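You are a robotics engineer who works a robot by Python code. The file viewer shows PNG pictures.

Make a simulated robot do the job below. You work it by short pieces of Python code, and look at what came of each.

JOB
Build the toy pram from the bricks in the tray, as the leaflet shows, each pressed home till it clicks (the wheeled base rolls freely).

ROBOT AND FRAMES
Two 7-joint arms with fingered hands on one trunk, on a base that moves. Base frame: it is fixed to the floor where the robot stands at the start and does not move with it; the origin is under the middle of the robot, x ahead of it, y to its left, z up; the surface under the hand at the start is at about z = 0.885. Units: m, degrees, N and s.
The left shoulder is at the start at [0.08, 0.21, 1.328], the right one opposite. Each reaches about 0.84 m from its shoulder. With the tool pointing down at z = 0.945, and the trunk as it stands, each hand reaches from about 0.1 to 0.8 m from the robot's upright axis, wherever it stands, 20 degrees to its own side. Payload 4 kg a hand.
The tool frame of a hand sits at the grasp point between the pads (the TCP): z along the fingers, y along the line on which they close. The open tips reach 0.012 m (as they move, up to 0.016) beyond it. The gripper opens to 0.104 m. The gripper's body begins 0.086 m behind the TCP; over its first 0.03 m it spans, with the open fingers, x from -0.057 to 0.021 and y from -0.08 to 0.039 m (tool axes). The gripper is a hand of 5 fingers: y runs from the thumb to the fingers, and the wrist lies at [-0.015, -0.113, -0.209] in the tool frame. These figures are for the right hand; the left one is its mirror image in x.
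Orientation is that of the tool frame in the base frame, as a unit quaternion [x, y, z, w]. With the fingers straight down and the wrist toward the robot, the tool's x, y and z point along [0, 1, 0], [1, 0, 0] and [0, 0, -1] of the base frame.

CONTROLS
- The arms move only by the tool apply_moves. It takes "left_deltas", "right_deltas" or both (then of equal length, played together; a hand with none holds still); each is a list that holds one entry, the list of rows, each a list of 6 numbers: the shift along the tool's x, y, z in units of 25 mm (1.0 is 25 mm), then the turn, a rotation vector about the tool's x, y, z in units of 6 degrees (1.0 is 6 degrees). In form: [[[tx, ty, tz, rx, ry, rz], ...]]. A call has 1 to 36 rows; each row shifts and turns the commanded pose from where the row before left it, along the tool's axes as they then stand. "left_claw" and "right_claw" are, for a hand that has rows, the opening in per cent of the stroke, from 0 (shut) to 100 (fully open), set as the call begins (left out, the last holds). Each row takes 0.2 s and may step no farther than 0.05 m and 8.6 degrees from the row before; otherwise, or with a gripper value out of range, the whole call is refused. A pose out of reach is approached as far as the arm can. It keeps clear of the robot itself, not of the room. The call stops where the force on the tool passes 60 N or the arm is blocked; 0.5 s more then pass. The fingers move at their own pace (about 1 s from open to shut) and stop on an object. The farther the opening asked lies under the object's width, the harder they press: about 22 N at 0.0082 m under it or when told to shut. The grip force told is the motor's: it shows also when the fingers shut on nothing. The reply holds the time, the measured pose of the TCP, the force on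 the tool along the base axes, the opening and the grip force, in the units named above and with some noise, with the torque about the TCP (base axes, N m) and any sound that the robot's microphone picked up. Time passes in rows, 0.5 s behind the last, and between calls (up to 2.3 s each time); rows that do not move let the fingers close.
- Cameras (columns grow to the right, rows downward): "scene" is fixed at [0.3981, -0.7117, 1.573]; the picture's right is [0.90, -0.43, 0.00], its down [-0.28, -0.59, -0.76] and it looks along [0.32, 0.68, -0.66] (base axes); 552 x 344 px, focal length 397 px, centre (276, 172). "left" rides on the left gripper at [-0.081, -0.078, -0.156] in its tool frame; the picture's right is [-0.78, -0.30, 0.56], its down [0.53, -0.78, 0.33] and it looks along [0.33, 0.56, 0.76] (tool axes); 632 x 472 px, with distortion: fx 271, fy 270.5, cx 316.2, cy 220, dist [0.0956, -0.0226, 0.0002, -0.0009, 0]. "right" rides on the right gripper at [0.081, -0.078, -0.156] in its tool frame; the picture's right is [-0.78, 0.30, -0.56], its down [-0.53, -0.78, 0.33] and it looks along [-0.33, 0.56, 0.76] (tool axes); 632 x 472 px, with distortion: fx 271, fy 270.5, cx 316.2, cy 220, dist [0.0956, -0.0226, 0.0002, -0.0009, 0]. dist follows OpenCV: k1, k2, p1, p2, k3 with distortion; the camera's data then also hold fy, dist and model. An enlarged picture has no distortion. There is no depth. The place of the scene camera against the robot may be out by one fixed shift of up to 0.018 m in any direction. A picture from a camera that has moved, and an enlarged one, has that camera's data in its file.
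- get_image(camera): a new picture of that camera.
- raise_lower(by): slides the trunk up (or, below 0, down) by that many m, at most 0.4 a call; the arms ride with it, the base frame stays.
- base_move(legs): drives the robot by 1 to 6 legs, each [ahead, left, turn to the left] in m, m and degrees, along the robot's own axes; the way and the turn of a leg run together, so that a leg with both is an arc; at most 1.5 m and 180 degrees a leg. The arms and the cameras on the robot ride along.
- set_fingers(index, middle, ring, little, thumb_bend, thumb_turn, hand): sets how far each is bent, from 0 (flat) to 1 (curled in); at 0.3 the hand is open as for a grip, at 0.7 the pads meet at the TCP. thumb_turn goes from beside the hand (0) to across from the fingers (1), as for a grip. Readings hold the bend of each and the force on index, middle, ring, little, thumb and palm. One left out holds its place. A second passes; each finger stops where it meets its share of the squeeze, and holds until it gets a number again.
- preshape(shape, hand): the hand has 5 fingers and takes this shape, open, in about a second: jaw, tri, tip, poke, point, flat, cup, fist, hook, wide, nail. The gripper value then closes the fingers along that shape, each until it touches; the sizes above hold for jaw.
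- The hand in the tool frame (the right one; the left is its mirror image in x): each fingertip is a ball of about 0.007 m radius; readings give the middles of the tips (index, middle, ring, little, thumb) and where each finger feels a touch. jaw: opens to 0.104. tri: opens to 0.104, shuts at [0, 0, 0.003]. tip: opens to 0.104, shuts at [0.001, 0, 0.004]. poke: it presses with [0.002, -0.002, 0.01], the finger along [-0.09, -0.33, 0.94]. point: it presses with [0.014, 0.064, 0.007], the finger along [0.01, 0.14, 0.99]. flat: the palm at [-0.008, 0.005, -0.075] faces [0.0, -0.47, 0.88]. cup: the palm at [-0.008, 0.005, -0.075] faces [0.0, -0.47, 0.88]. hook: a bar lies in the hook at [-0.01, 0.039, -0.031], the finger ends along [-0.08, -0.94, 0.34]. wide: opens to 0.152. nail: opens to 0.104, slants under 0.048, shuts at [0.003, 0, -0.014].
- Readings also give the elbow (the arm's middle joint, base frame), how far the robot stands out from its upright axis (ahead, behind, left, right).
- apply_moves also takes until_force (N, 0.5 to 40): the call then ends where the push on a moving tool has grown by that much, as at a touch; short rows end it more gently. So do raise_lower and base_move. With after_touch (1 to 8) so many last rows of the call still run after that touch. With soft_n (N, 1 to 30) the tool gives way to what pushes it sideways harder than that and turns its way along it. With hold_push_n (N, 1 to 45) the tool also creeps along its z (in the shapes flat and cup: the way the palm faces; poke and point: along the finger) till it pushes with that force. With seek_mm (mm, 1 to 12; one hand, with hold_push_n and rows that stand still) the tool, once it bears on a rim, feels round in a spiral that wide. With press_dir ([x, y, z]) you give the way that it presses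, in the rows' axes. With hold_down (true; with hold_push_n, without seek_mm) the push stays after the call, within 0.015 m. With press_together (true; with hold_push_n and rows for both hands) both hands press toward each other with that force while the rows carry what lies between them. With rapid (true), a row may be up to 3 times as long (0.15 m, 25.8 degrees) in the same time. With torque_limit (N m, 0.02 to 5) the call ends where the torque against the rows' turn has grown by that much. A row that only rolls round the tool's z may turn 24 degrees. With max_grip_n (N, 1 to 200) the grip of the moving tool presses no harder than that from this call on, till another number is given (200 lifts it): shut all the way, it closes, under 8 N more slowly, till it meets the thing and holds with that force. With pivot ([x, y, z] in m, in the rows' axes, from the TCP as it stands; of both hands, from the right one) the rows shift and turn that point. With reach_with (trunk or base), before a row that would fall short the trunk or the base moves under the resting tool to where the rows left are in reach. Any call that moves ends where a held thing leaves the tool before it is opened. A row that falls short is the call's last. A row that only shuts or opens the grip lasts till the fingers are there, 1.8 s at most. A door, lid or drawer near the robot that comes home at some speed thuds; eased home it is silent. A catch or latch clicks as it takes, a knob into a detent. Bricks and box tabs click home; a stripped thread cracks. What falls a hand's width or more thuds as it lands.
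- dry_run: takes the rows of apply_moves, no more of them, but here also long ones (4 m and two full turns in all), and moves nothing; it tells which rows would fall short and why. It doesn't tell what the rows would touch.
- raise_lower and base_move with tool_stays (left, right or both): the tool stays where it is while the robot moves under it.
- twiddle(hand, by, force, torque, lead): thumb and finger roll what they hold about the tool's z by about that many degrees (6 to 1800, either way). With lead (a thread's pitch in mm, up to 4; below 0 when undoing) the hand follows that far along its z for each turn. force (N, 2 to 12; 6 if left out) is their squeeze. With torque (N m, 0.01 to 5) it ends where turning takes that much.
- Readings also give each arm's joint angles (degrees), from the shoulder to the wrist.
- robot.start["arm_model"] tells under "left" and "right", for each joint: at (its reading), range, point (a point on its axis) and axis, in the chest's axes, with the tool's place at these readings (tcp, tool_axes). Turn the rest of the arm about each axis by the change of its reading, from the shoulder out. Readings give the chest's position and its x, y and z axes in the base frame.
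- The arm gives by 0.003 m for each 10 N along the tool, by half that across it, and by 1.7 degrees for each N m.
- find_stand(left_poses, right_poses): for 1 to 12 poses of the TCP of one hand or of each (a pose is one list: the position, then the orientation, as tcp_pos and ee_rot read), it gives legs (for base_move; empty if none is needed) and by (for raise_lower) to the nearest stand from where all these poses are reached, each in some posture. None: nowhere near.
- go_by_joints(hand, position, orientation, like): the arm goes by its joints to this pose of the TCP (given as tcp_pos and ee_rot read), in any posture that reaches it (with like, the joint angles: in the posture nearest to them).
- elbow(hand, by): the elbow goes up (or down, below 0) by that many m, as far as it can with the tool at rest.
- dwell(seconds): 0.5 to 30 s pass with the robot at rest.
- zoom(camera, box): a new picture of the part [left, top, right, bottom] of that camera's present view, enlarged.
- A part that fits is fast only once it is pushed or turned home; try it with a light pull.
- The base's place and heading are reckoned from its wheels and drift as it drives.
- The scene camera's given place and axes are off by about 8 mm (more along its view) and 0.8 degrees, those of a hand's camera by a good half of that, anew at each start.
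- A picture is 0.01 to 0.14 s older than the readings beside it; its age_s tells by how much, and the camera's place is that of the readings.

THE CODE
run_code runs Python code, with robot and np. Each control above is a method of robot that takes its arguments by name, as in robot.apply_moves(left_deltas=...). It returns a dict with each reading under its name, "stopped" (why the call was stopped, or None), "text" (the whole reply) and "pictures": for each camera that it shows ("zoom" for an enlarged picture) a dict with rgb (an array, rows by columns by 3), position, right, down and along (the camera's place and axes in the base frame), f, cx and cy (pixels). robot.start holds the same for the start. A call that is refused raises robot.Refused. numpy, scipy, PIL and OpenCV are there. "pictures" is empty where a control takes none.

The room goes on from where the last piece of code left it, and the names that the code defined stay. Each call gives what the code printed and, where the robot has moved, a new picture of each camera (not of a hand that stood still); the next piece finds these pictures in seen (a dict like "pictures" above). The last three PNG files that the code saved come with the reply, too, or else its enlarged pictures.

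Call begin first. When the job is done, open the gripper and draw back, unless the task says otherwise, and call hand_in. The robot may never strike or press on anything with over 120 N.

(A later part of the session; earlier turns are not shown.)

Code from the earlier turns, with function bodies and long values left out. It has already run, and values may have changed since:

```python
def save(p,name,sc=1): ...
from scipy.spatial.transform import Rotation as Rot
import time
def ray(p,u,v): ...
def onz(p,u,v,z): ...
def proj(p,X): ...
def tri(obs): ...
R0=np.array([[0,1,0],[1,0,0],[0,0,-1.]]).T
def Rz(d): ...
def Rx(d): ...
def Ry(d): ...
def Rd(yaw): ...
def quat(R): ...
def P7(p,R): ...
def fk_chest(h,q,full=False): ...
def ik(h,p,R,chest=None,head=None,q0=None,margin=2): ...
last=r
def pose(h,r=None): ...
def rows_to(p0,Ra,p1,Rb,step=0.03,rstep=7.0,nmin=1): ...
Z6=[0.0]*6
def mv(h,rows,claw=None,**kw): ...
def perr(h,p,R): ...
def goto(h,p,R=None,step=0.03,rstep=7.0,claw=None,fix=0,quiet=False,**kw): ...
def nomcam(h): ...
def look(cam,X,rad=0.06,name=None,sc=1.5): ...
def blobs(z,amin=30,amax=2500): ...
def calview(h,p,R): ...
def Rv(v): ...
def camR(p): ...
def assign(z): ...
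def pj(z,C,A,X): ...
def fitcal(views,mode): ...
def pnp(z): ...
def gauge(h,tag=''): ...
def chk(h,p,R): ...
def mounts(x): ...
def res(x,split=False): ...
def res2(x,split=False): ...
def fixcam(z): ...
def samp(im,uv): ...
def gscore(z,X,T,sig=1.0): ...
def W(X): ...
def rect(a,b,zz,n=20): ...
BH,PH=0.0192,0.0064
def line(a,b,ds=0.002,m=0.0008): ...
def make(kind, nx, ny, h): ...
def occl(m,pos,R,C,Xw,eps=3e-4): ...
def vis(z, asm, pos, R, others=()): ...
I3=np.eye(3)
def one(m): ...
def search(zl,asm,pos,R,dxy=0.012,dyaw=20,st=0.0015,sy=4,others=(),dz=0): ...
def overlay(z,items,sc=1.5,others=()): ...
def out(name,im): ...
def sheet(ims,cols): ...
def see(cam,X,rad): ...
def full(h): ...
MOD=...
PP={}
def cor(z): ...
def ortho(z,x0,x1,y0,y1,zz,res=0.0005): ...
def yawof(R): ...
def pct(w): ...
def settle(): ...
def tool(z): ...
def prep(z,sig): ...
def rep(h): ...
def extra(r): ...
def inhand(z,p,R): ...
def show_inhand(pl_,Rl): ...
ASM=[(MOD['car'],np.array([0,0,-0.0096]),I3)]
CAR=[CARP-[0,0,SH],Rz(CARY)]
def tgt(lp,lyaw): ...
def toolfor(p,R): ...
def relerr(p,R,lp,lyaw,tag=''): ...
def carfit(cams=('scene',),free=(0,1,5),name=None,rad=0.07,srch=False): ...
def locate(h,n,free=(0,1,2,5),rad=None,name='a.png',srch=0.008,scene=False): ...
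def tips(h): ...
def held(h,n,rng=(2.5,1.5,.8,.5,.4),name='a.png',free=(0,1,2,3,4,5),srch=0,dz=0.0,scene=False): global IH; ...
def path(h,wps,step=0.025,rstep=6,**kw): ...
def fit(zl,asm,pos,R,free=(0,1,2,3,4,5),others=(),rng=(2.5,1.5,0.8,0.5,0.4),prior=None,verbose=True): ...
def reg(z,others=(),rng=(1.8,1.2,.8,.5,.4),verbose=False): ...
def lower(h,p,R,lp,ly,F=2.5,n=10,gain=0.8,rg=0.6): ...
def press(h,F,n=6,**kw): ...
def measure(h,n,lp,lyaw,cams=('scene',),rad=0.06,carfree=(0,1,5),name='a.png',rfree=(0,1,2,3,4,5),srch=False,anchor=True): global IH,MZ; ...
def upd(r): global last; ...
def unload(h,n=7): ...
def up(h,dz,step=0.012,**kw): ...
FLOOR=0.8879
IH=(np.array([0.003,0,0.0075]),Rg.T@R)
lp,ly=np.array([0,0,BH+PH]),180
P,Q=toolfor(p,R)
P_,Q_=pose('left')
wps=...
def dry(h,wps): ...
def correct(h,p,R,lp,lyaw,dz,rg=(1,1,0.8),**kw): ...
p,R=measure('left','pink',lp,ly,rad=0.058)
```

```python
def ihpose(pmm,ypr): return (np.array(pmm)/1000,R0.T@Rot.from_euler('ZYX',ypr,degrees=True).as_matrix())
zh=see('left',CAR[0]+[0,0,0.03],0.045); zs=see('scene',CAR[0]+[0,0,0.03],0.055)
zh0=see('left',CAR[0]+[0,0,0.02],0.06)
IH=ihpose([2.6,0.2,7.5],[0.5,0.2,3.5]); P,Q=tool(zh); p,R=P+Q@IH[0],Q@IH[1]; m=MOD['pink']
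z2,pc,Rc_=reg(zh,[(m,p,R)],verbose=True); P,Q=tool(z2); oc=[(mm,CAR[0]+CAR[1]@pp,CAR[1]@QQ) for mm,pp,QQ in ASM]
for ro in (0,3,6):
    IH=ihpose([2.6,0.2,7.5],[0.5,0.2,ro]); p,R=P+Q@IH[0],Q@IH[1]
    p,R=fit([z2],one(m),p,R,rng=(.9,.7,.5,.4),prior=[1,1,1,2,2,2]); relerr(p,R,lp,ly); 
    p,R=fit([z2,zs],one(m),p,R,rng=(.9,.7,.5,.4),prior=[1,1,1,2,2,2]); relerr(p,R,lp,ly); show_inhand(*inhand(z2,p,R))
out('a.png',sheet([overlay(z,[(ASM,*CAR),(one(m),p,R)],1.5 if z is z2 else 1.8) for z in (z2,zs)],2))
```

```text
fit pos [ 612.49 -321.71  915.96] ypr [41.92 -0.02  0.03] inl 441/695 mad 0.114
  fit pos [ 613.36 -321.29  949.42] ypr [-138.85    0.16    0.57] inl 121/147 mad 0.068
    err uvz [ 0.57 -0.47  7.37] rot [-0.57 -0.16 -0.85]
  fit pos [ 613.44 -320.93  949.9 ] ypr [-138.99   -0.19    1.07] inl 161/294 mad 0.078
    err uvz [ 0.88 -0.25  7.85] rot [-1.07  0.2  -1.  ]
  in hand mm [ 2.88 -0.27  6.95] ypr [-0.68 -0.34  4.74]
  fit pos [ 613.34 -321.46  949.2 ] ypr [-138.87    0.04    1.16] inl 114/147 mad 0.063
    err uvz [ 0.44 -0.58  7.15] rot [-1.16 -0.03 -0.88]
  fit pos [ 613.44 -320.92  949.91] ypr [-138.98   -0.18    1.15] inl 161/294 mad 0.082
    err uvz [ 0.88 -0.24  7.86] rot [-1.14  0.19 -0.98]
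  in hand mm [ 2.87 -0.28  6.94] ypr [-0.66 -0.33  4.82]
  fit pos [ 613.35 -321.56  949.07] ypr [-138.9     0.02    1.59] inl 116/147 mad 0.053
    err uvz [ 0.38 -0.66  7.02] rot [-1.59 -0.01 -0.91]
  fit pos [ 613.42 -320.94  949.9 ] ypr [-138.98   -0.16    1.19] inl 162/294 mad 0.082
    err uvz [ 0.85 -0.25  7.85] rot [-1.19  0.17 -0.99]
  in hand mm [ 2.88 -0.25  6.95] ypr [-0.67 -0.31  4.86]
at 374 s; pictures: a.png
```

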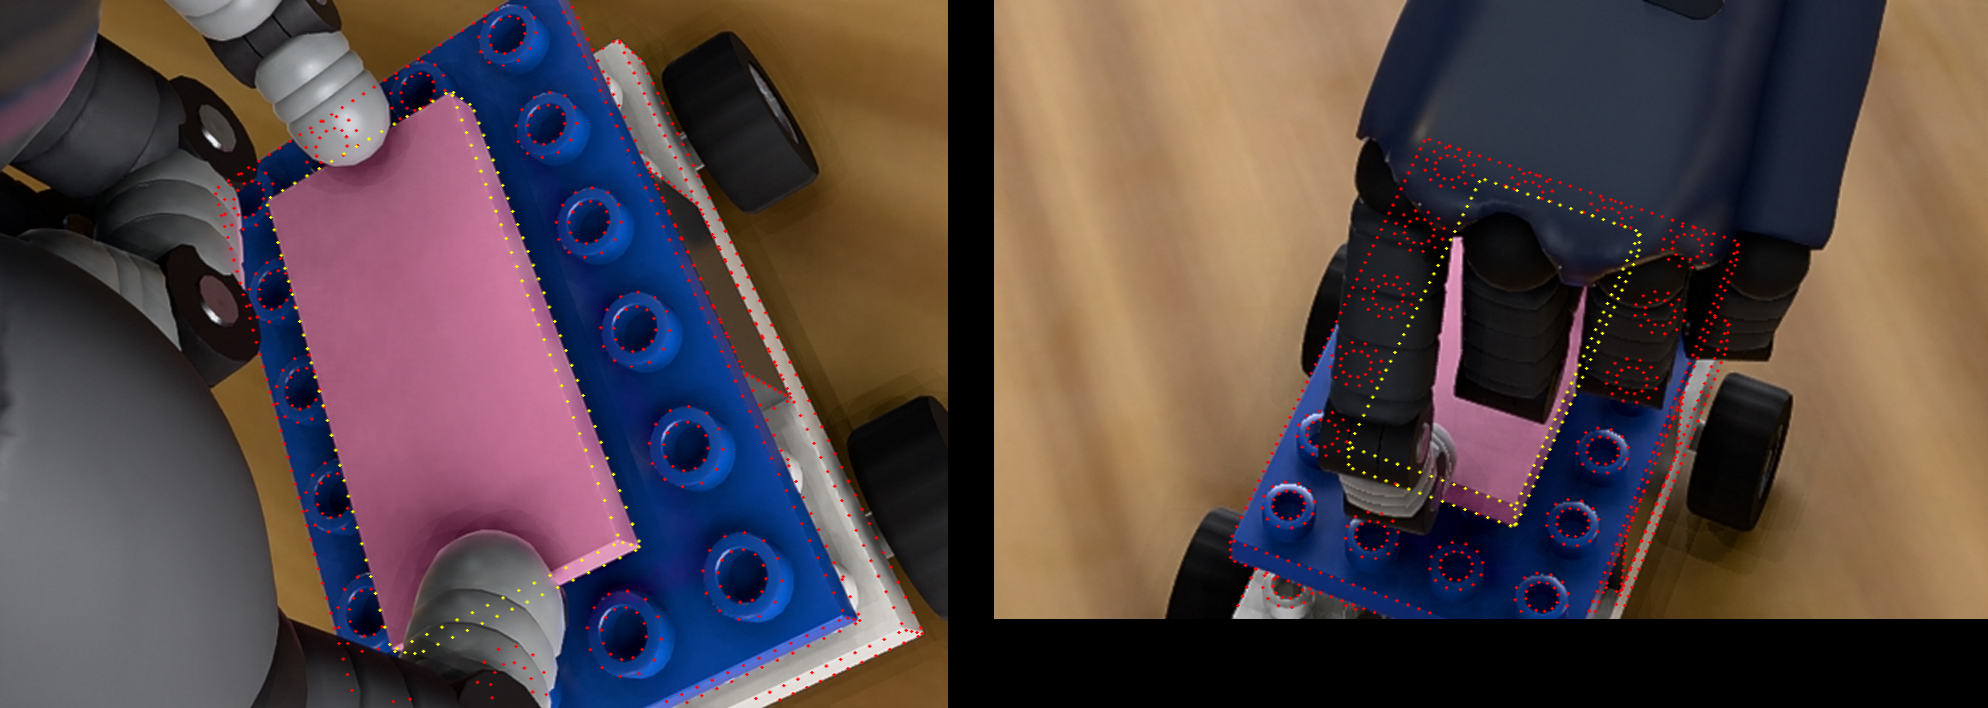

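```python
IH=inhand(z2,p,R)
def measure(h,n,lp,lyaw,cams=('scene',),rad=0.06,carfree=(0,1,5),name='a.png',rfree=(0,1,2,3,4,5),srch=False,anchor=False,rng=(1.2,.8,.5,.4),pri=(1,1,1,2,2,2)):
    global IH,MZ
    settle(); m=MOD[n]; ctr=CAR[0]+CAR[1]@(np.array(lp)*[.5,.5,.8]+[0,0,.008])
    zh=see(h,ctr,rad); zo=[see(c,ctr,rad+0.005) for c in cams]
    P,Q=tool(zh); p,R=P+Q@IH[0],Q@IH[1]
    oc=lambda:[(mm,CAR[0]+CAR[1]@pp,CAR[1]@QQ) for mm,pp,QQ in ASM]
    p,R=fit([zh],one(m),p,R,free=rfree,verbose=False,prior=pri,rng=rng); oth=[(m,p,R)]
    zc=zo[:1] if (zo and cams[0]=='scene') else [zh]
    if srch: CAR[0],CAR[1]=search(zc,ASM,*CAR,dxy=0.012,dyaw=6,sy=2,others=oth)
    print('car',end=''); CAR[0],CAR[1]=fit(zc,ASM,*CAR,free=carfree,others=oth)
    zh1=dict(zh)
    if anchor and zo and cams[0]=='scene':
        ps_,Rs_=fit(zo[:1],one(m),p,R,free=(0,1,2),others=oc(),prior=[.6,.6,.6,1,1,1],verbose=False); relerr(ps_,Rs_,lp,lyaw,'scene')
        zh1['C']=zh['C']+ps_-p; oth=[(m,ps_,R)]
    print('reg',end=''); zh2,pc,Rc_=reg(zh1,oth,rng=(1.2,.8,.5,.4) if anchor else (2.2,1.5,1,.6,.4),verbose=True)
    zo2=[z if z['cam']=='scene' else reg(z,oth,rng=(2.2,1.5,1,.6,.4))[0] for z in zo]
    P2,Q2=tool(zh2); p,R=P2+Q2@Q.T@(p-P),Q2@Q.T@R
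    relerr(p,R,lp,lyaw,'hand '); p1,R1=p,R
    if zo: p1,R1=fit([zh2]+zo2,one(m),p1,R1,free=rfree,others=oc(),rng=(1.2,.9,.6,.5),prior=[1.5,1.5,1.5,1.5,1.5,1.5])
    e,a=relerr(p1,R1,lp,lyaw,'joint'); IH=inhand(zh2,p1,R1); show_inhand(*IH); MZ=[zh2]+zo2
    out(name,sheet([overlay(z,[(ASM,*CAR),(one(m),p1,R1)],1.3 if z['cam']!='scene' else 1.6) for z in [zh2]+zo2],2))
    return p1,R1
lower('left',p,R,lp,ly); press('left',3); p,R=measure('left','pink',lp,ly,rad=0.052); tips('left')
```

```text
STOPPED stopped in row 7 (left hand): the force on the tool changed by as much as was asked; the commanded pose now lies on the row's line, as far along as the tool got
left tcp [0.6116, -0.3223, 0.9522] F [-0.6, 0.6, 3.2] mF [-0.06, 0.14, 3.03] M [0.01, 0.0, 0.0] w 0.0578 grip 10.1 ff [7.9, 0.0, 0.0, 0.0, 7.8, 0.1] tips [[-0.5, 32.6, -6.0], [9.5, -3.2, -58.1], [0.1, -34.1, -8.2]]
car  fit pos [ 612.72 -322.07  916.45] ypr [41.85  0.    0.  ] inl 300/745 mad 0.132
reg  fit pos [ 612.65 -322.52  916.17] ypr [41.75 -0.    0.03] inl 462/794 mad 0.125
   hand  err uvz [-0.37 -0.27  3.11] rot [-0.09  0.26 -0.06]
  fit pos [ 612.69 -322.18  945.63] ypr [-138.14   -0.2    -0.05] inl 173/294 mad 0.071
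   joint err uvz [-0.1  -0.06  3.58] rot [0.05 0.2  0.01]
  in hand mm [ 2.75 -0.15  6.99] ypr [-0.32 -0.16  4.14]
   z 0.9522 F 3.2 w 0.0578 [(0, [-0.5, 32.6, -6.0], [4.3, -1.2, 8.0], 7.9), (1, [9.5, -3.2, -58.1], None, 0.0), (4, [0.1, -34.1, -8.2], [3.7, 2.6, 10.4], 7.8)]
at 378 s; pictures: scene, left, a.png
```

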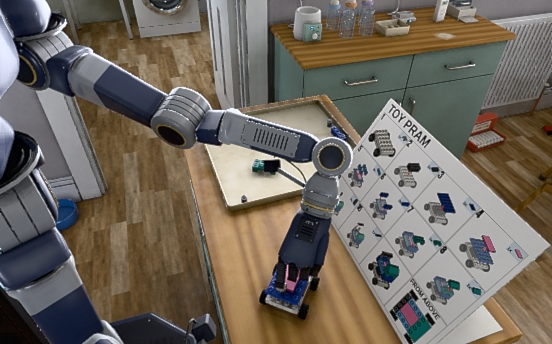

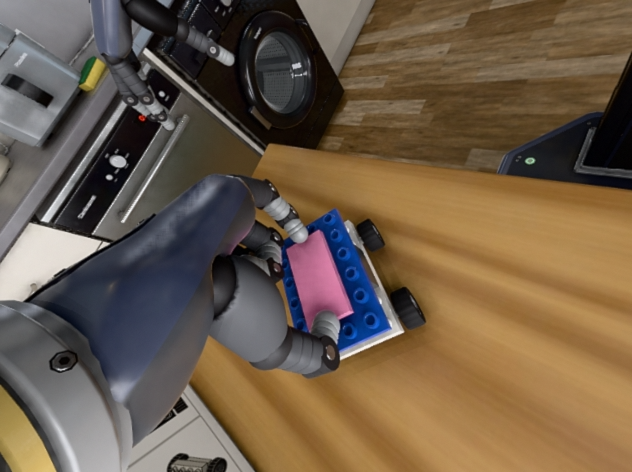

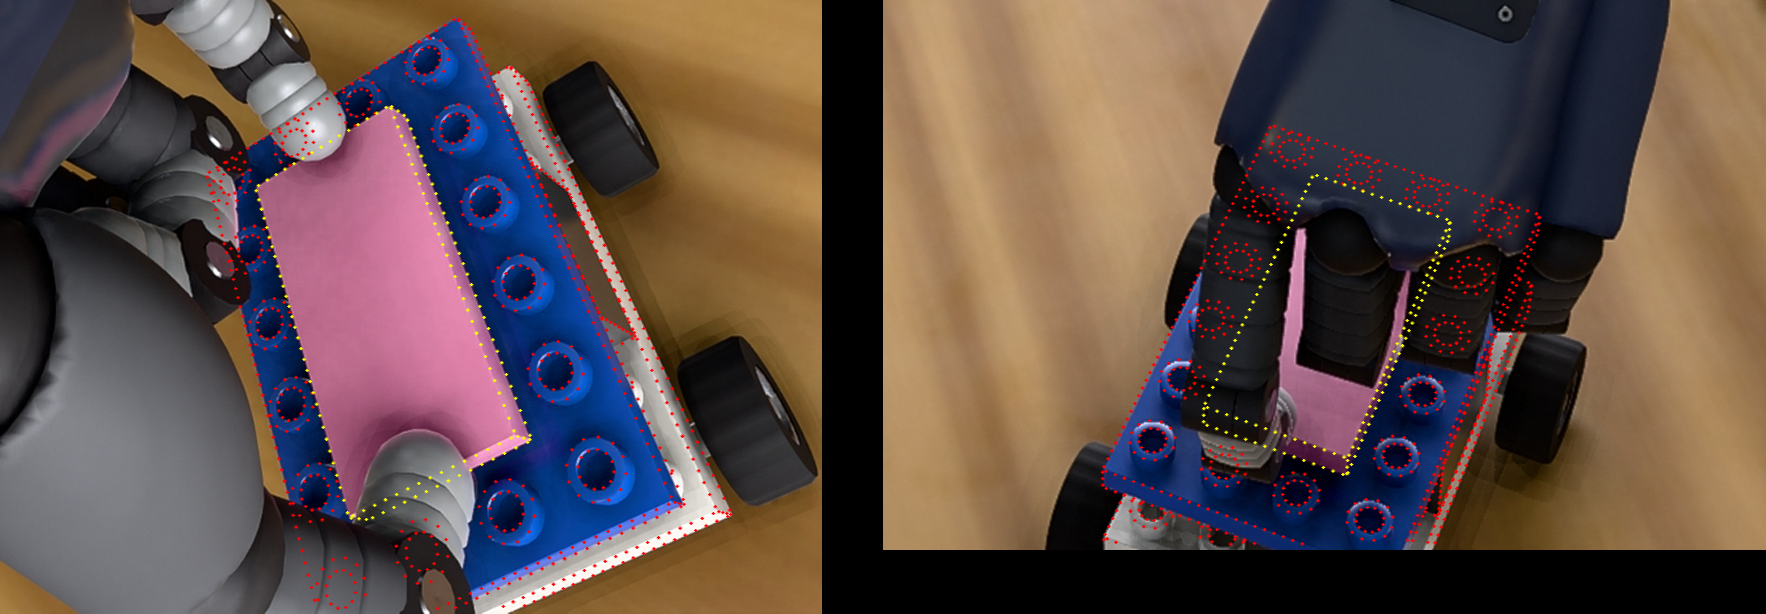

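```python
for F in [9,16,22,28]:
    c=press('left',F,max_grip_n=15); tips('left')
    if c or abs(last['left_fingertips'][4][1])>0.039: break
IH=(IH[0]-[0,0,0.002],IH[1]); p,R=measure('left','pink',lp,ly,rad=0.052,rng=(1.8,1.2,.8,.5),pri=(1.5,1.5,1.5,1,1,1))
```

```text
left tcp [0.6111, -0.322, 0.9521] F [-0.6, 0.6, 10.2] mF [-0.4, 0.54, 6.92] M [-0.01, -0.03, -0.09] w 0.0571 grip 15.1 ff [15.0, 0.1, 0.0, 0.1, 13.6, 0.1] tips [[0.0, 32.7, -6.8], [9.5, -3.2, -58.1], [0.1, -34.5, -8.0]]
   z 0.9521 F 10.2 w 0.0571 [(0, [0.0, 32.7, -6.8], [3.7, -1.5, 6.9], 15.0), (1, [9.5, -3.2, -58.1], None, 0.1), (4, [0.1, -34.5, -8.0], [2.7, 2.1, 8.7], 13.6)]
left tcp [0.6102, -0.3229, 0.9505] F [-0.6, 1.1, 16.5] mF [-0.75, 0.84, 14.16] M [0.0, -0.06, -0.1] w 0.0566 grip 15.5 ff [16.4, 0.0, 0.0, 0.0, 16.8, 0.0] tips [[-0.6, 33.2, -8.2], [9.5, -3.2, -58.1], [0.1, -34.5, -8.0]]
   z 0.9505 F 16.5 w 0.0566 [(0, [-0.6, 33.2, -8.2], [3.9, -2.0, 7.3], 16.4), (1, [9.5, -3.2, -58.1], None, 0.0), (4, [0.1, -34.5, -8.0], [1.1, 2.5, 8.2], 16.8)]
  **  382.7 heard: click
>> heard: click
left tcp [0.6101, -0.3234, 0.9469] F [-0.9, 1.9, 22.2] mF [-1.17, 1.32, 18.8] M [0.06, -0.04, -0.15] w 0.056 grip 14.7 ff [17.8, 0.1, 0.1, 0.0, 20.1, 0.1] tips [[-0.6, 33.2, -8.2], [9.5, -3.2, -58.1], [0.0, -34.5, -9.4]]
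   z 0.9469 F 22.2 w 0.056 [(0, [-0.6, 33.2, -8.2], [3.6, -2.0, 7.0], 17.8), (1, [9.5, -3.2, -58.1], None, 0.1), (4, [0.0, -34.5, -9.4], [2.0, 2.9, 7.6], 20.1)]
car  fit pos [ 611.34 -323.44  916.45] ypr [41.9  0.   0. ] inl 267/731 mad 0.128
reg  fit pos [ 611.63 -324.61  916.06] ypr [41.86 -0.01  0.04] inl 450/820 mad 0.119
   hand  err uvz [-0.61 -0.49 -0.82] rot [-0.66  0.21  0.02]
  fit pos [ 611.3  -323.53  942.2 ] ypr [-137.91    0.05    0.19] inl 163/294 mad 0.090
   joint err uvz [-0.09 -0.04  0.15] rot [-0.19 -0.05  0.18]
  in hand mm [ 2.21 -0.17  4.83] ypr [0.34 0.34 3.76]
at 383 s; pictures: scene, left, a.png
```

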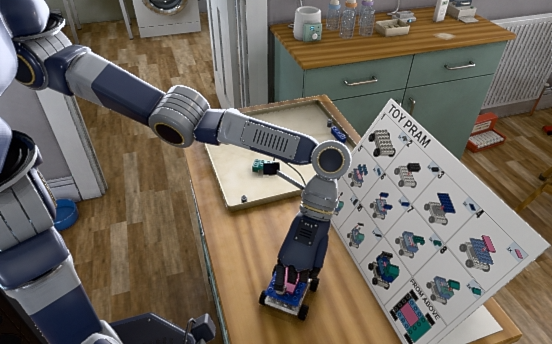

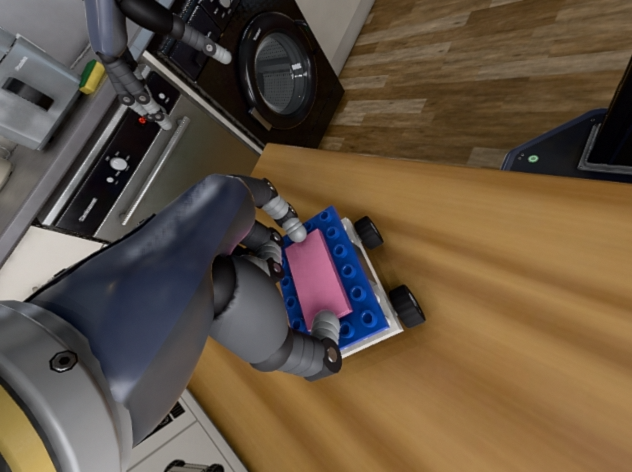

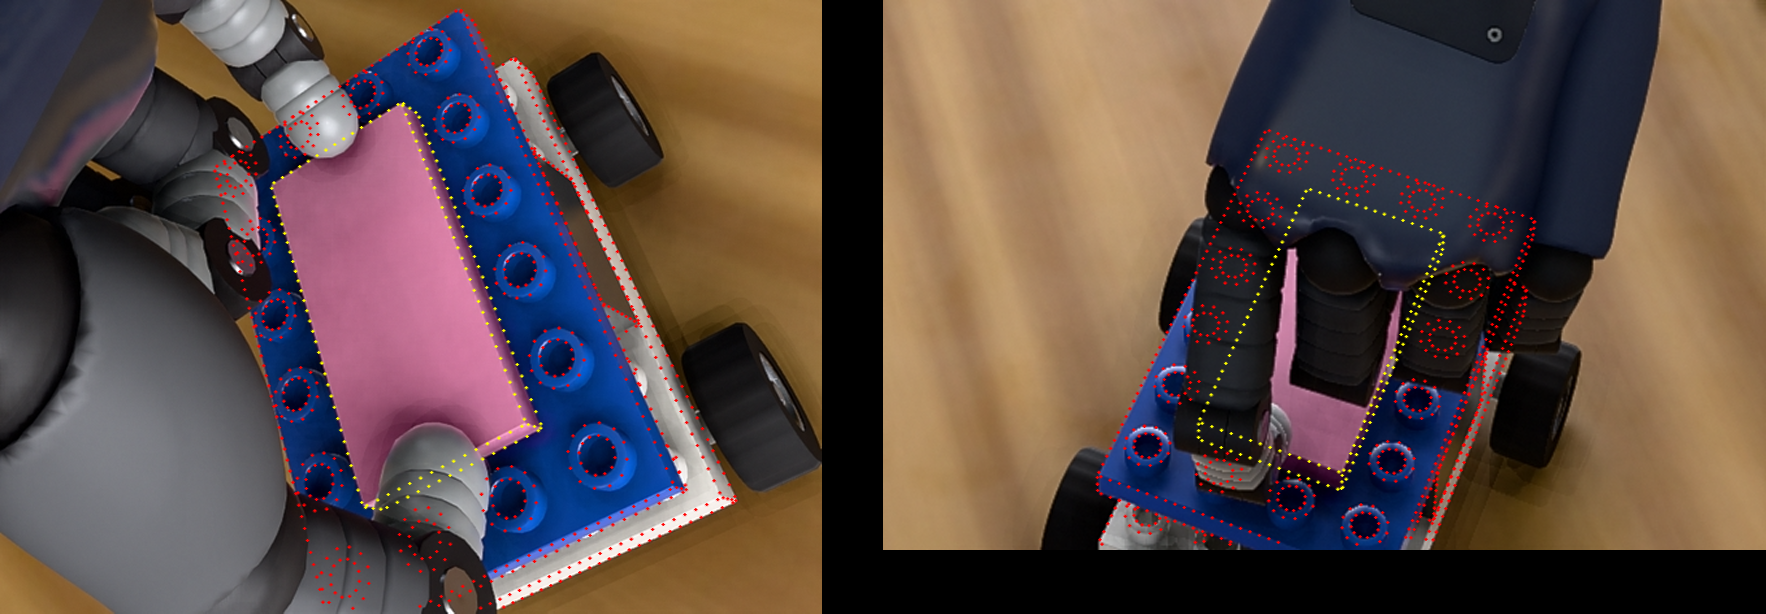

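```python
unload('left'); Q=pose('left')[1]; d=[float(x) for x in Q.T@[0,0,0.0015]/0.025]
mv('left',[d+[0,0,0]]*4+[Z6],claw=pct(0.0605)); tips('left'); up('left',0.03); rep('left')
ASM.append((MOD['pink'],np.array([0,0,BH+PH]),I3))
path('left',[([0.63,-0.2,1.0],Rd(-110)),([0.70,-0.05,0.99],Rd(-85))]); settle(); carfit(name='b.png')
upd(robot.preshape(shape='tri',hand='left'))
p,R=PP['lb2']; Rg=Rd(yawof(R)-90); chk('left',p+[0,0,0.02],Rg)
path('left',[(p+[0,0,0.06],Rg)],claw=pct(0.03),max_grip_n=200); p,R=locate('left','lb2',free=(0,1,2,5),srch=0.01)
```

```text
left tcp [0.6129, -0.3225, 0.9474] F [0.2, -0.4, 2.0] mF [0.27, 0.04, 5.02] M [0.01, 0.0, -0.07] w 0.0559 grip 14.9 ff [13.0, 0.0, 0.0, 0.0, 14.0, 0.0] tips [[-0.6, 33.2, -8.2], [9.5, -3.2, -58.1], [0.0, -34.5, -9.4]]
   z 0.9523 F 0.1 w 0.0607 [(0, [0.1, 37.1, -4.7], None, 0.0), (1, [9.2, -3.5, -49.2], None, 0.1), (4, [-0.8, -38.0, -4.7], None, 0.0)]
left tcp [0.6119, -0.3212, 0.9828] F [0.0, 0.4, 0.2] mF None M [-0.02, -0.01, 0.02] w 0.0606 grip 0.0 ff [0.1, 0.1, 0.0, 0.0, 0.0, 0.0] tips [[0.1, 37.1, -4.7], [9.3, -3.8, -46.9], [-0.8, -38.0, -4.7]]
left err [ 0.   0.  -0.5] [-0.1  0.1 -0.3] elb [0.4799, 0.1298, 1.009] q [0.2, 41.3, -6.2, 84.6, 41.5, -107.2, -53.2] w 0.0606 0.0
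  fit pos [ 612.87 -322.02  916.45] ypr [41.89  0.    0.  ] inl 693/1040 mad 0.124
left res 0.0 q [ 12.  57.  -5.  39.  41. -90. -80.] elb [0.536 0.168 1.067] wrist [0.832 0.172 1.118]
left err [0.1 1.1 3.6] [ 0.1 -0.2 -0.1] elb [0.5408, 0.1695, 1.0738] q [11.9, 58.3, -4.1, 45.1, 40.3, -95.8, -76.0] w 0.03 0.1
  fit pos [836.25  56.89 887.55] ypr [8.87 0.   0.  ] inl 145/237 mad 0.092
   moved by [ 1.2 -0.3 -1.3]
  in hand mm [ 0.53  1.6  63.81] ypr [90.09  0.24 -0.14]
at 395 s; pictures: scene, left, b.png, a.png
```

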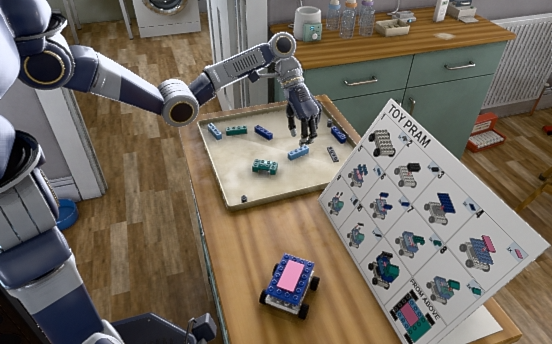

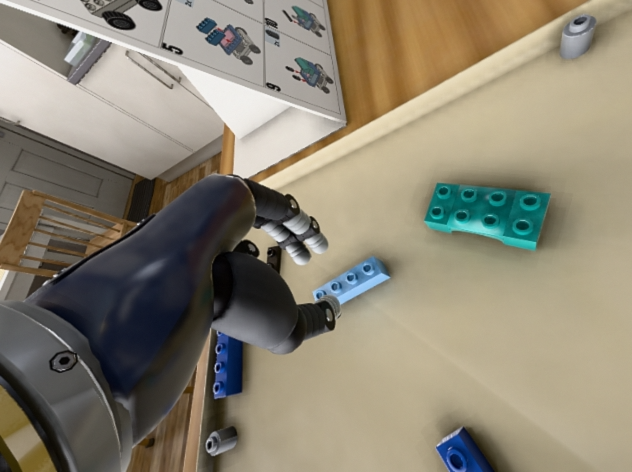

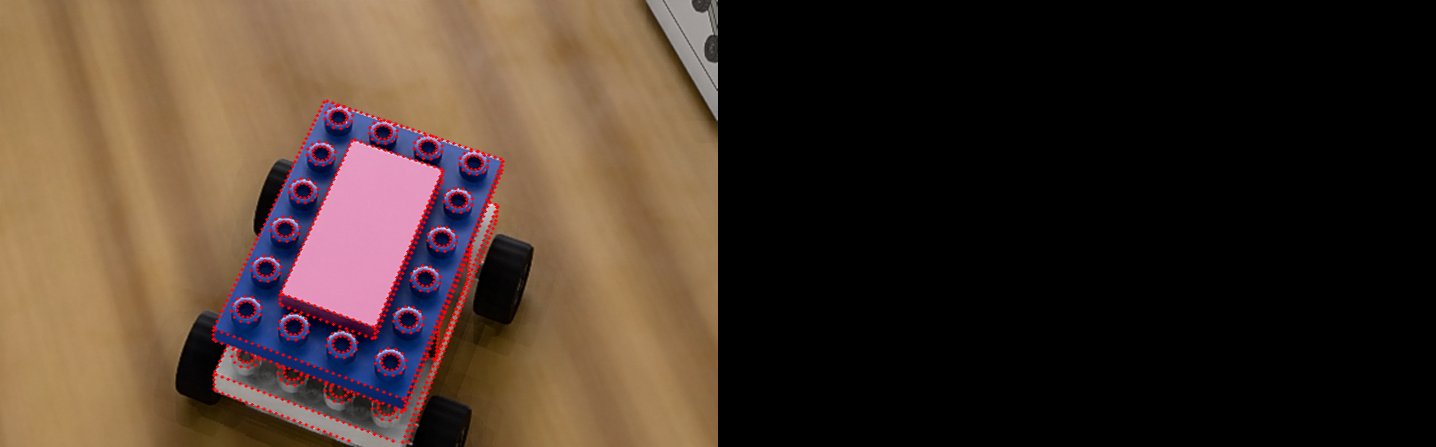

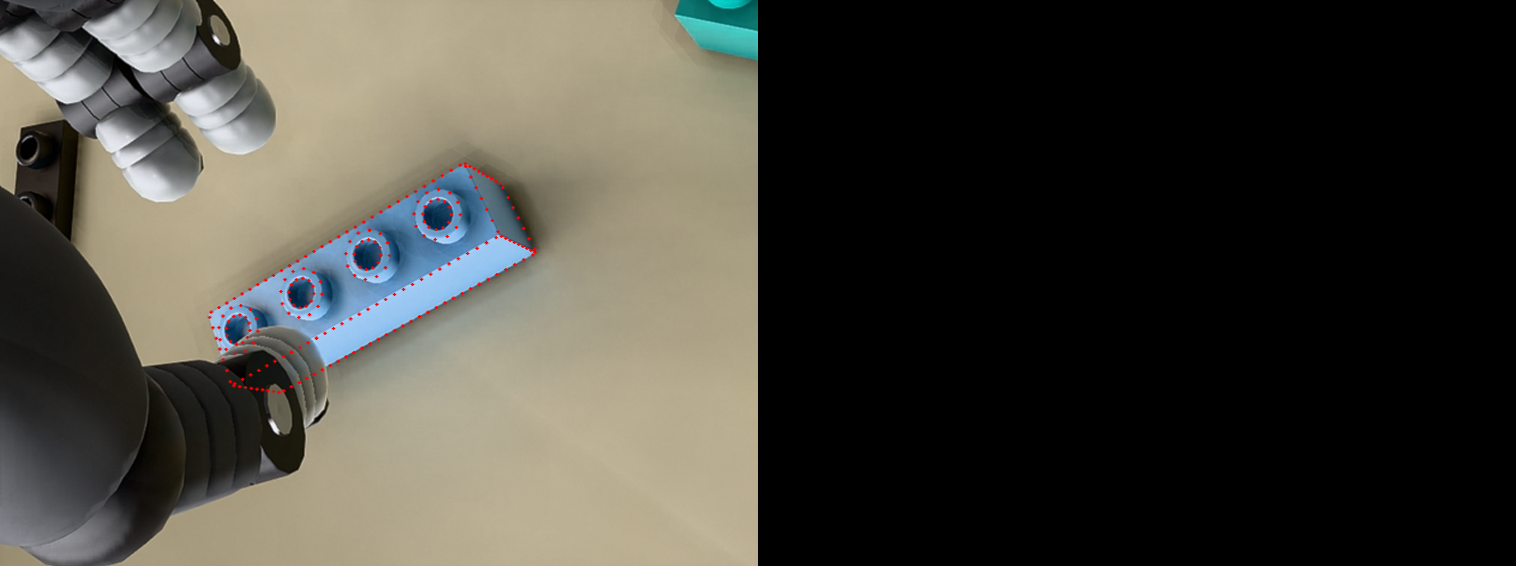

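```python
def pick(h,n,dyaw,zt,grip=200,lift=0.04,name='b.png',off=(0,0),tilt=None):
    global IH
    p,R=PP[n]; Rg=Rd(yawof(R)+dyaw) if tilt is None else Rd(yawof(R)+dyaw)@tilt
    g=lambda p:np.r_[p[:2],FLOOR+zt]+Rg[:,0]*off[0]+Rg[:,1]*off[1]
    goto(h,g(p)+[0,0,0.018],Rg,step=0.012,until_force=4,quiet=True); p,R=locate(h,n,srch=0.003,name=None)
    z=see(h,p,0.05); Pt,Qt=tool(z); Pm,Qm=pose(h)
    r=goto(h,g(p)+(Pm-Pt),Rg,step=0.006,until_force=4,quiet=True)
    p,R=locate(h,n,srch=0,name=None); tips(h)
    if r['stopped']: return False
    z=see(h,p,0.05); IH=inhand(z,p,R); IH=(IH[0]*[1,0,1],IH[1])
    r=mv(h,[Z6]*6,claw=0,max_grip_n=grip); rep(h)
    r=up(h,lift,step=0.008); held(h,n,name=name,srch=0.003); return True
ok=pick('left','lb2',-90,0.019)
```

```text
fit pos [835.56  57.25 887.55] ypr [9.04 0.   0.  ] inl 150/237 mad 0.094
   moved by [-0.7  0.4  0. ]
  in hand mm [-0.17  0.18 36.18] ypr [90.21  0.19 -0.11]
  fit pos [836.43  56.97 886.45] ypr [8.74 0.   0.  ] inl 137/237 mad 0.070
   moved by [ 0.9 -0.3 -1.1]
  in hand mm [ 1.59  1.   20.36] ypr [89.91 -0.5  -0.07]
   z 0.9073 F -0.7 w 0.03 [(0, [-8.7, 21.6, 3.8], None, 0.0), (1, [8.9, 21.8, 4.2], None, 0.0), (4, [-0.2, -22.9, 2.9], None, 0.0)]
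left tcp [0.8353, 0.0574, 0.9073] F [-1.4, 0.2, 0.1] mF [-0.02, -0.1, 0.05] M [0.03, -0.02, 0.0] w 0.0078 grip 22.6 ff [10.4, 11.8, 0.1, 0.1, 22.3, 0.0] tips [[-8.6, 10.9, 4.1], [7.4, 11.5, 4.1], [0.4, -13.8, 3.1]]
  fit pos [836.2   57.87 927.44] ypr [12.45 -1.93  1.55] inl 125/237 mad 0.071
  in hand mm [ 0.72 -0.85 18.4 ] ypr [93.69 -2.46  1.5 ]
   z 0.9459 F 0.0 w 0.0087 [(0, [-7.8, 11.7, 3.3], [0.9, -4.4, 1.2], 10.8), (1, [7.4, 11.5, 4.1], [0.0, -5.5, -0.8], 11.1), (4, [-1.7, -13.4, 3.1], [0.8, 4.4, 0.0], 22.0)]
at 403 s; pictures: scene, left, b.png
```

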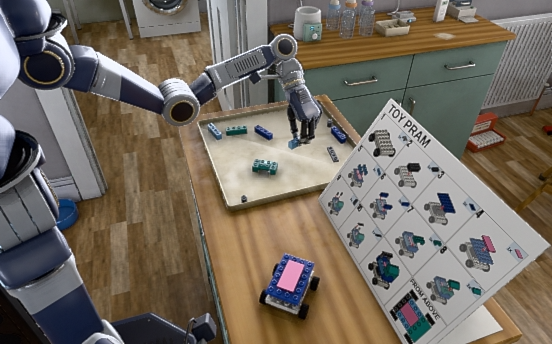

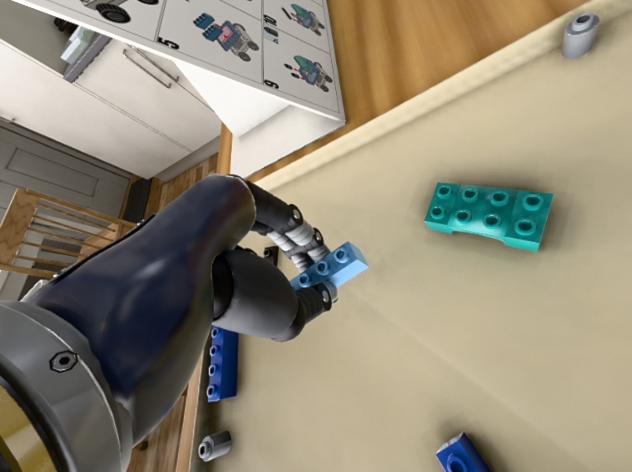

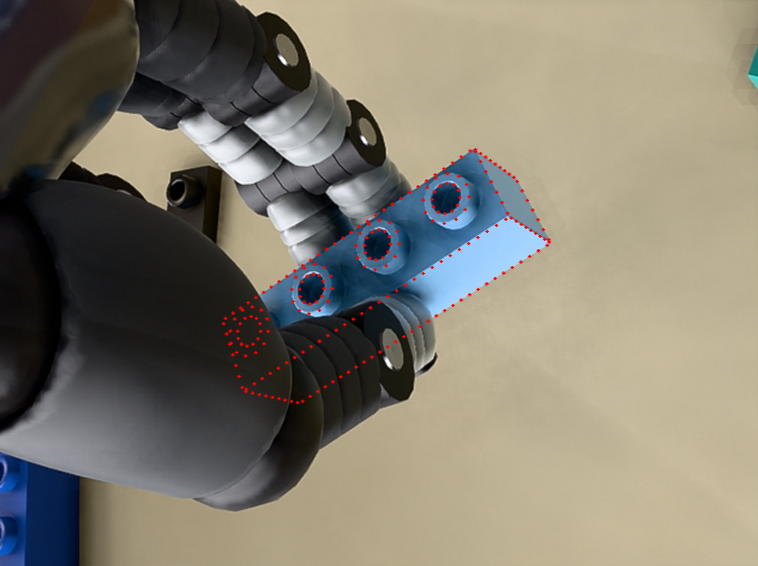

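```python
L1=BH+PH
lp,ly=np.array([0,-0.024,L1]),0
def carry(h,n,lp,ly,via,dz=0.016,hi=0.035,**kw):
    p,R=tgt(lp,ly); P,Q=toolfor(p,R)
    path(h,via+[(P+[0,0,hi],Q),(P+[0,0,dz],Q)]); held(h,n,name=None,rng=(1.5,1,.6,.4)); return measure(h,n,lp,ly,**kw)
p,R=carry('left','lb2',lp,ly,[([0.80,0.04,0.98],Rd(-70)),([0.69,-0.12,1.0],Rd(-55))])
correct('left',p,R,lp,ly,0.0075); p,R=measure('left','lb2',lp,ly,name='b.png')
```

```text
left err [ 1.1 -1.  -0.3] [ 0.1 -0.1  0. ] elb [0.4506, 0.0046, 1.0363] q [-36.8, 49.1, -17.2, 68.1, 9.4, -76.6, 10.7] w 0.0079 22.4
  fit pos [ 631.94 -339.42  955.64] ypr [40.41 -3.02  1.36] inl 74/237 mad 0.073
  in hand mm [ 2.91 -0.39 20.53] ypr [92.16 -5.4   2.97]
   z 0.9762 F 0.3 w 0.0079 [(0, [-8.2, 11.1, 4.0], [0.2, -4.0, -0.4], 10.3), (1, [10.1, 10.5, 3.9], [-0.2, -3.7, 0.4], 9.8), (4, [-0.2, -13.2, 3.4], [0.6, 4.1, -0.2], 20.1)]
car  fit pos [ 612.89 -322.06  916.45] ypr [41.85  0.    0.  ] inl 449/833 mad 0.124
reg  fit pos [ 613.38 -322.28  916.11] ypr [41.76  0.03  0.03] inl 572/873 mad 0.116
   hand  err uvz [ 2.39 -1.07 13.85] rot [ 1.3  -3.07 -1.33]
  fit pos [ 631.81 -338.78  955.83] ypr [41.21 -4.59  1.43] inl 103/474 mad 0.133
   joint err uvz [ 2.94 -1.08 13.78] rot [ 1.4  -4.6  -0.58]
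  in hand mm [ 3.45 -0.39 20.61] ypr [92.83 -6.95  3.04]
  move [-2.01  0.32 -6.15] [-4.11  2.49  0.46]
car  fit pos [ 612.89 -322.06  916.45] ypr [41.87  0.    0.  ] inl 426/819 mad 0.123
reg  fit pos [ 613.22 -322.65  916.06] ypr [41.76 -0.01  0.02] inl 513/850 mad 0.125
   hand  err uvz [-0.12 -0.1   7.91] rot [-0.3   0.86 -0.42]
  fit pos [ 628.46 -339.74  950.9 ] ypr [42.37 -0.17 -0.42] inl 115/474 mad 0.142
   joint err uvz [-0.2   0.45  8.85] rot [-0.42 -0.18  0.5 ]
  in hand mm [ 2.86 -0.86 19.56] ypr [93.37 -7.27  2.73]
at 410 s; pictures: scene, left, a.png, b.png
```

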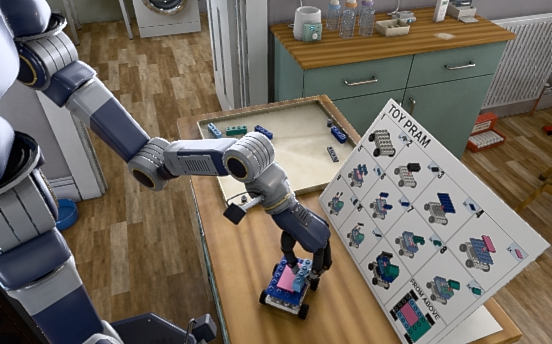

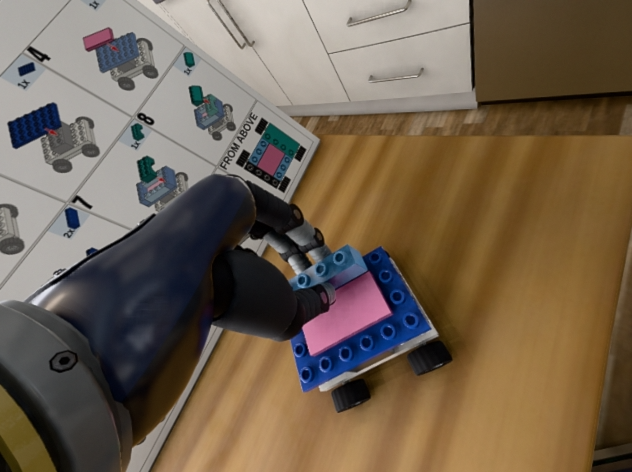

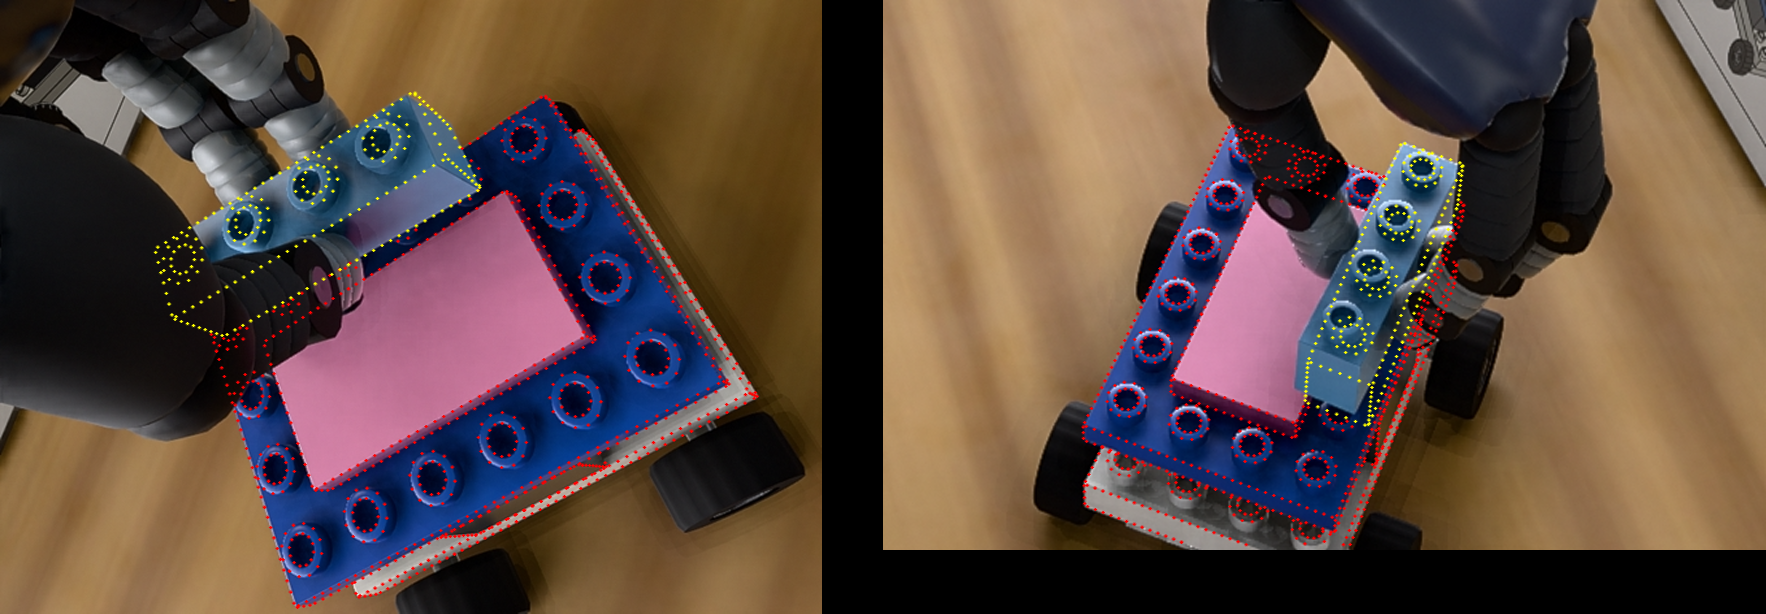

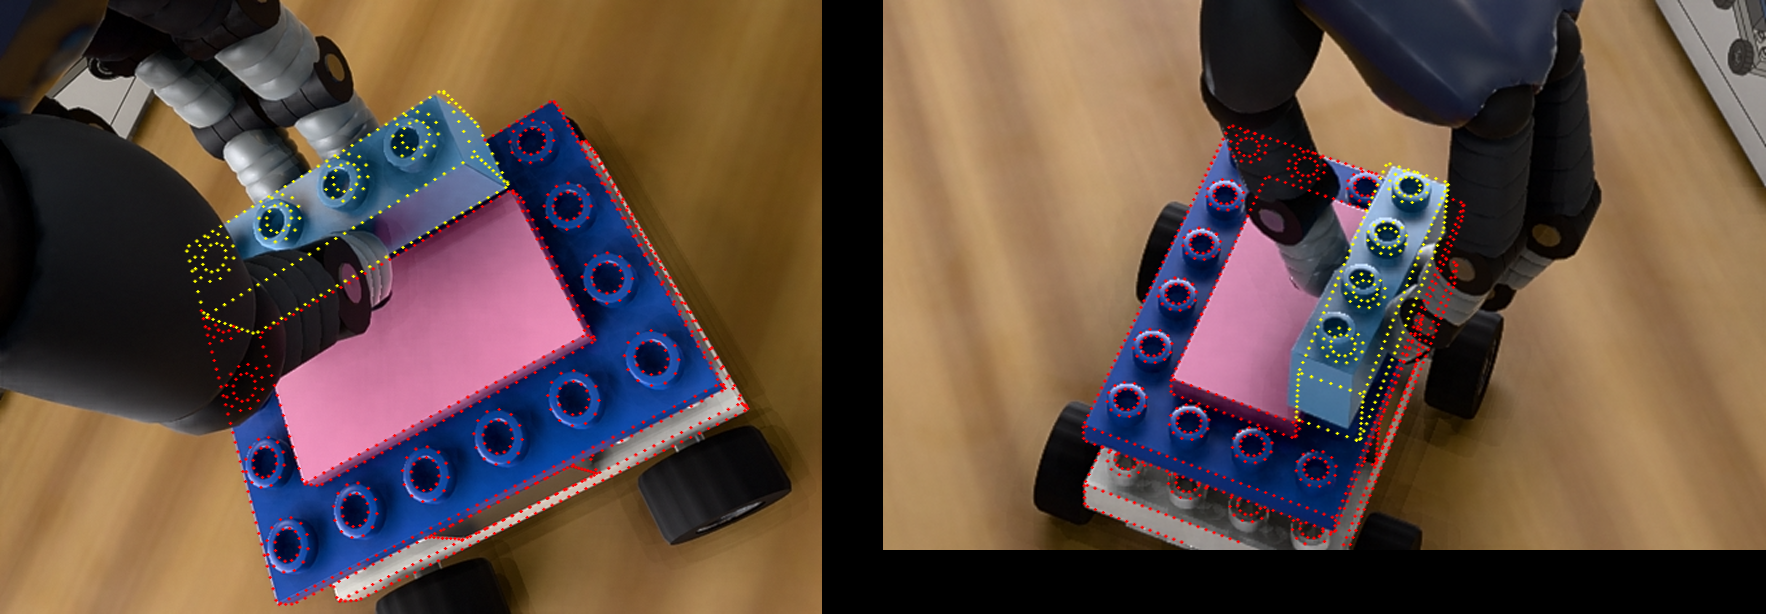

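```python
RS=np.random.RandomState(0)
def gfit(zl,m,p,R,st=(2.5,2.5,2.5),sr=(4,4,4),others=(),N=500,free=(0,1,2,3,4,5),tries=2):
    asm=one(m); c0=np.array([0,0,m['h']*0.7]); res_=[]
    for tr in range(tries):
        mu=np.zeros(6); Cv=np.diag(np.r_[st,sr].astype(float)**2*np.isin(np.arange(6),free)+1e-8)
        def ps(x):
            Rn=Rot.from_rotvec(np.radians(x[...,3:])).as_matrix()@R; return p+R@c0+x[...,:3]/1000-Rn@c0,Rn
        for it,bl in enumerate([1.0,.8,.7,.6,.5,.4,.3,.25,.2]):
            x=RS.multivariate_normal(mu,Cv,N); pn,Rn=ps(x); tot=np.zeros(N); pm,Rm=ps(mu)
            for z in zl:
                X,T=vis(z,asm,pm,Rm,others)
                if len(X)<5: continue
                k=RS.permutation(len(X))[:220]; X=X[k];T=T[k]
                ppm=z['f']/((p-z['C'])@z['A'][:,2])/1000; sig=max(1,round(ppm*bl*0.7*2)/2)
                Xw=np.einsum('nij,kj->nki',Rn,X)+pn[:,None]; Tw=np.einsum('nij,kj->nki',Rn,T)
                tot+=np.sqrt(gscore(z,Xw.reshape(-1,3),Tw.reshape(-1,3),sig)).reshape(N,-1).mean(1)
            el=x[np.argsort(-tot)[:N//16]]; mu=el.mean(0); Cv=0.75*np.cov(el.T)*1.3+0.25*Cv*0.5+1e-9*np.eye(6)
        pf,Rf=fit(zl,asm,*ps(mu),others=others,rng=(.8,.6,.5,.4),verbose=False,free=free)
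        sc=0
        for z in zl:
            X,T=vis(z,asm,pf,Rf,others); sc+=np.sqrt(gscore(z,X@Rf.T+pf,T@Rf.T,1.0)).mean() if len(X)>5 else 0
        res_.append((sc,pf,Rf))
    res_.sort(key=lambda a:-a[0]); print('   gfit scores',[round(a[0],2) for a in res_],'spread',[round(np.linalg.norm(a[1]-res_[0][1])*1000,2) for a in res_[1:]])
    return fit(zl,asm,res_[0][1],res_[0][2],others=others,rng=(.5,.4),free=free)
def measure(h,n,lp,lyaw,cams=('scene',),rad=0.06,carfree=(0,1,5),name='a.png',rfree=(0,1,2,3,4,5),srch=False,st=1.5,sr=3,tries=2):
    global IH,MZ
    settle(); m=MOD[n]; ctr=CAR[0]+CAR[1]@(np.array(lp)*[.5,.5,.8]+[0,0,.008])
    zh=see(h,ctr,rad); zo=[see(c,ctr,rad+0.005) for c in cams]
    P,Q=tool(zh); p,R=P+Q@IH[0],Q@IH[1]; oth=[(m,p,R)]
    oc=lambda:[(mm,CAR[0]+CAR[1]@pp,CAR[1]@QQ) for mm,pp,QQ in ASM]
    zc=zo[:1] if (zo and cams[0]=='scene') else [zh]
    if srch: CAR[0],CAR[1]=search(zc,ASM,*CAR,dxy=0.012,dyaw=6,sy=2,others=oth)
    print('car',end=''); CAR[0],CAR[1]=fit(zc,ASM,*CAR,free=carfree,others=oth)
    print('reg',end=''); zh2,pc,Rc_=reg(zh,oth,rng=(2.2,1.5,1,.6,.4),verbose=True)
    zo2=[z if z['cam']=='scene' else reg(z,oth,rng=(2.2,1.5,1,.6,.4),verbose=True)[0] for z in zo]
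    P2,Q2=tool(zh2); p,R=P2+Q2@IH[0],Q2@IH[1]
    p1,R1=gfit([zh2]+zo2,m,p,R,(st,)*3,(sr,)*3,oc(),free=rfree,tries=tries)
    e,a=relerr(p1,R1,lp,lyaw,'joint'); IH=inhand(zh2,p1,R1); show_inhand(*IH); MZ=[zh2]+zo2
    out(name,sheet([overlay(z,[(ASM,*CAR),(one(m),p1,R1)],1.3 if z['cam']!='scene' else 1.6) for z in [zh2]+zo2],2))
    return p1,R1
IH=ihpose([0.72,-0.85,18.4],[93.69,-2.46,1.5]); t0=time.time()
p,R=measure('left','lb2',lp,ly,st=2.5,sr=5,tries=3); print(time.time()-t0); tips('left')
```

```text
car  fit pos [ 612.89 -322.06  916.45] ypr [41.88  0.    0.  ] inl 422/817 mad 0.123
reg  fit pos [ 613.24 -322.65  916.06] ypr [41.77 -0.01  0.01] inl 511/848 mad 0.125
   gfit scores [np.float64(8.5), np.float64(8.5), np.float64(8.5)] spread [np.float64(0.02), np.float64(0.01)]
  fit pos [ 627.28 -339.87  952.44] ypr [38.93  5.5  -1.36] inl 246/472 mad 0.108
   joint err uvz [-1.17  1.13 10.39] rot [-1.22  5.53 -2.88]
  in hand mm [ 1.71 -1.43 18.12] ypr [90.26 -1.4   2.17]
11.38853669166565
   z 0.9713 F 0.3 w 0.0079 [(0, [-8.2, 11.1, 4.0], [0.3, -4.5, 0.1], 10.3), (1, [10.1, 10.5, 3.9], [-0.4, -3.4, -0.1], 9.9), (4, [-0.2, -13.2, 3.4], [0.4, 4.0, -0.6], 20.0)]
at 411 s; pictures: scene, a.png
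```

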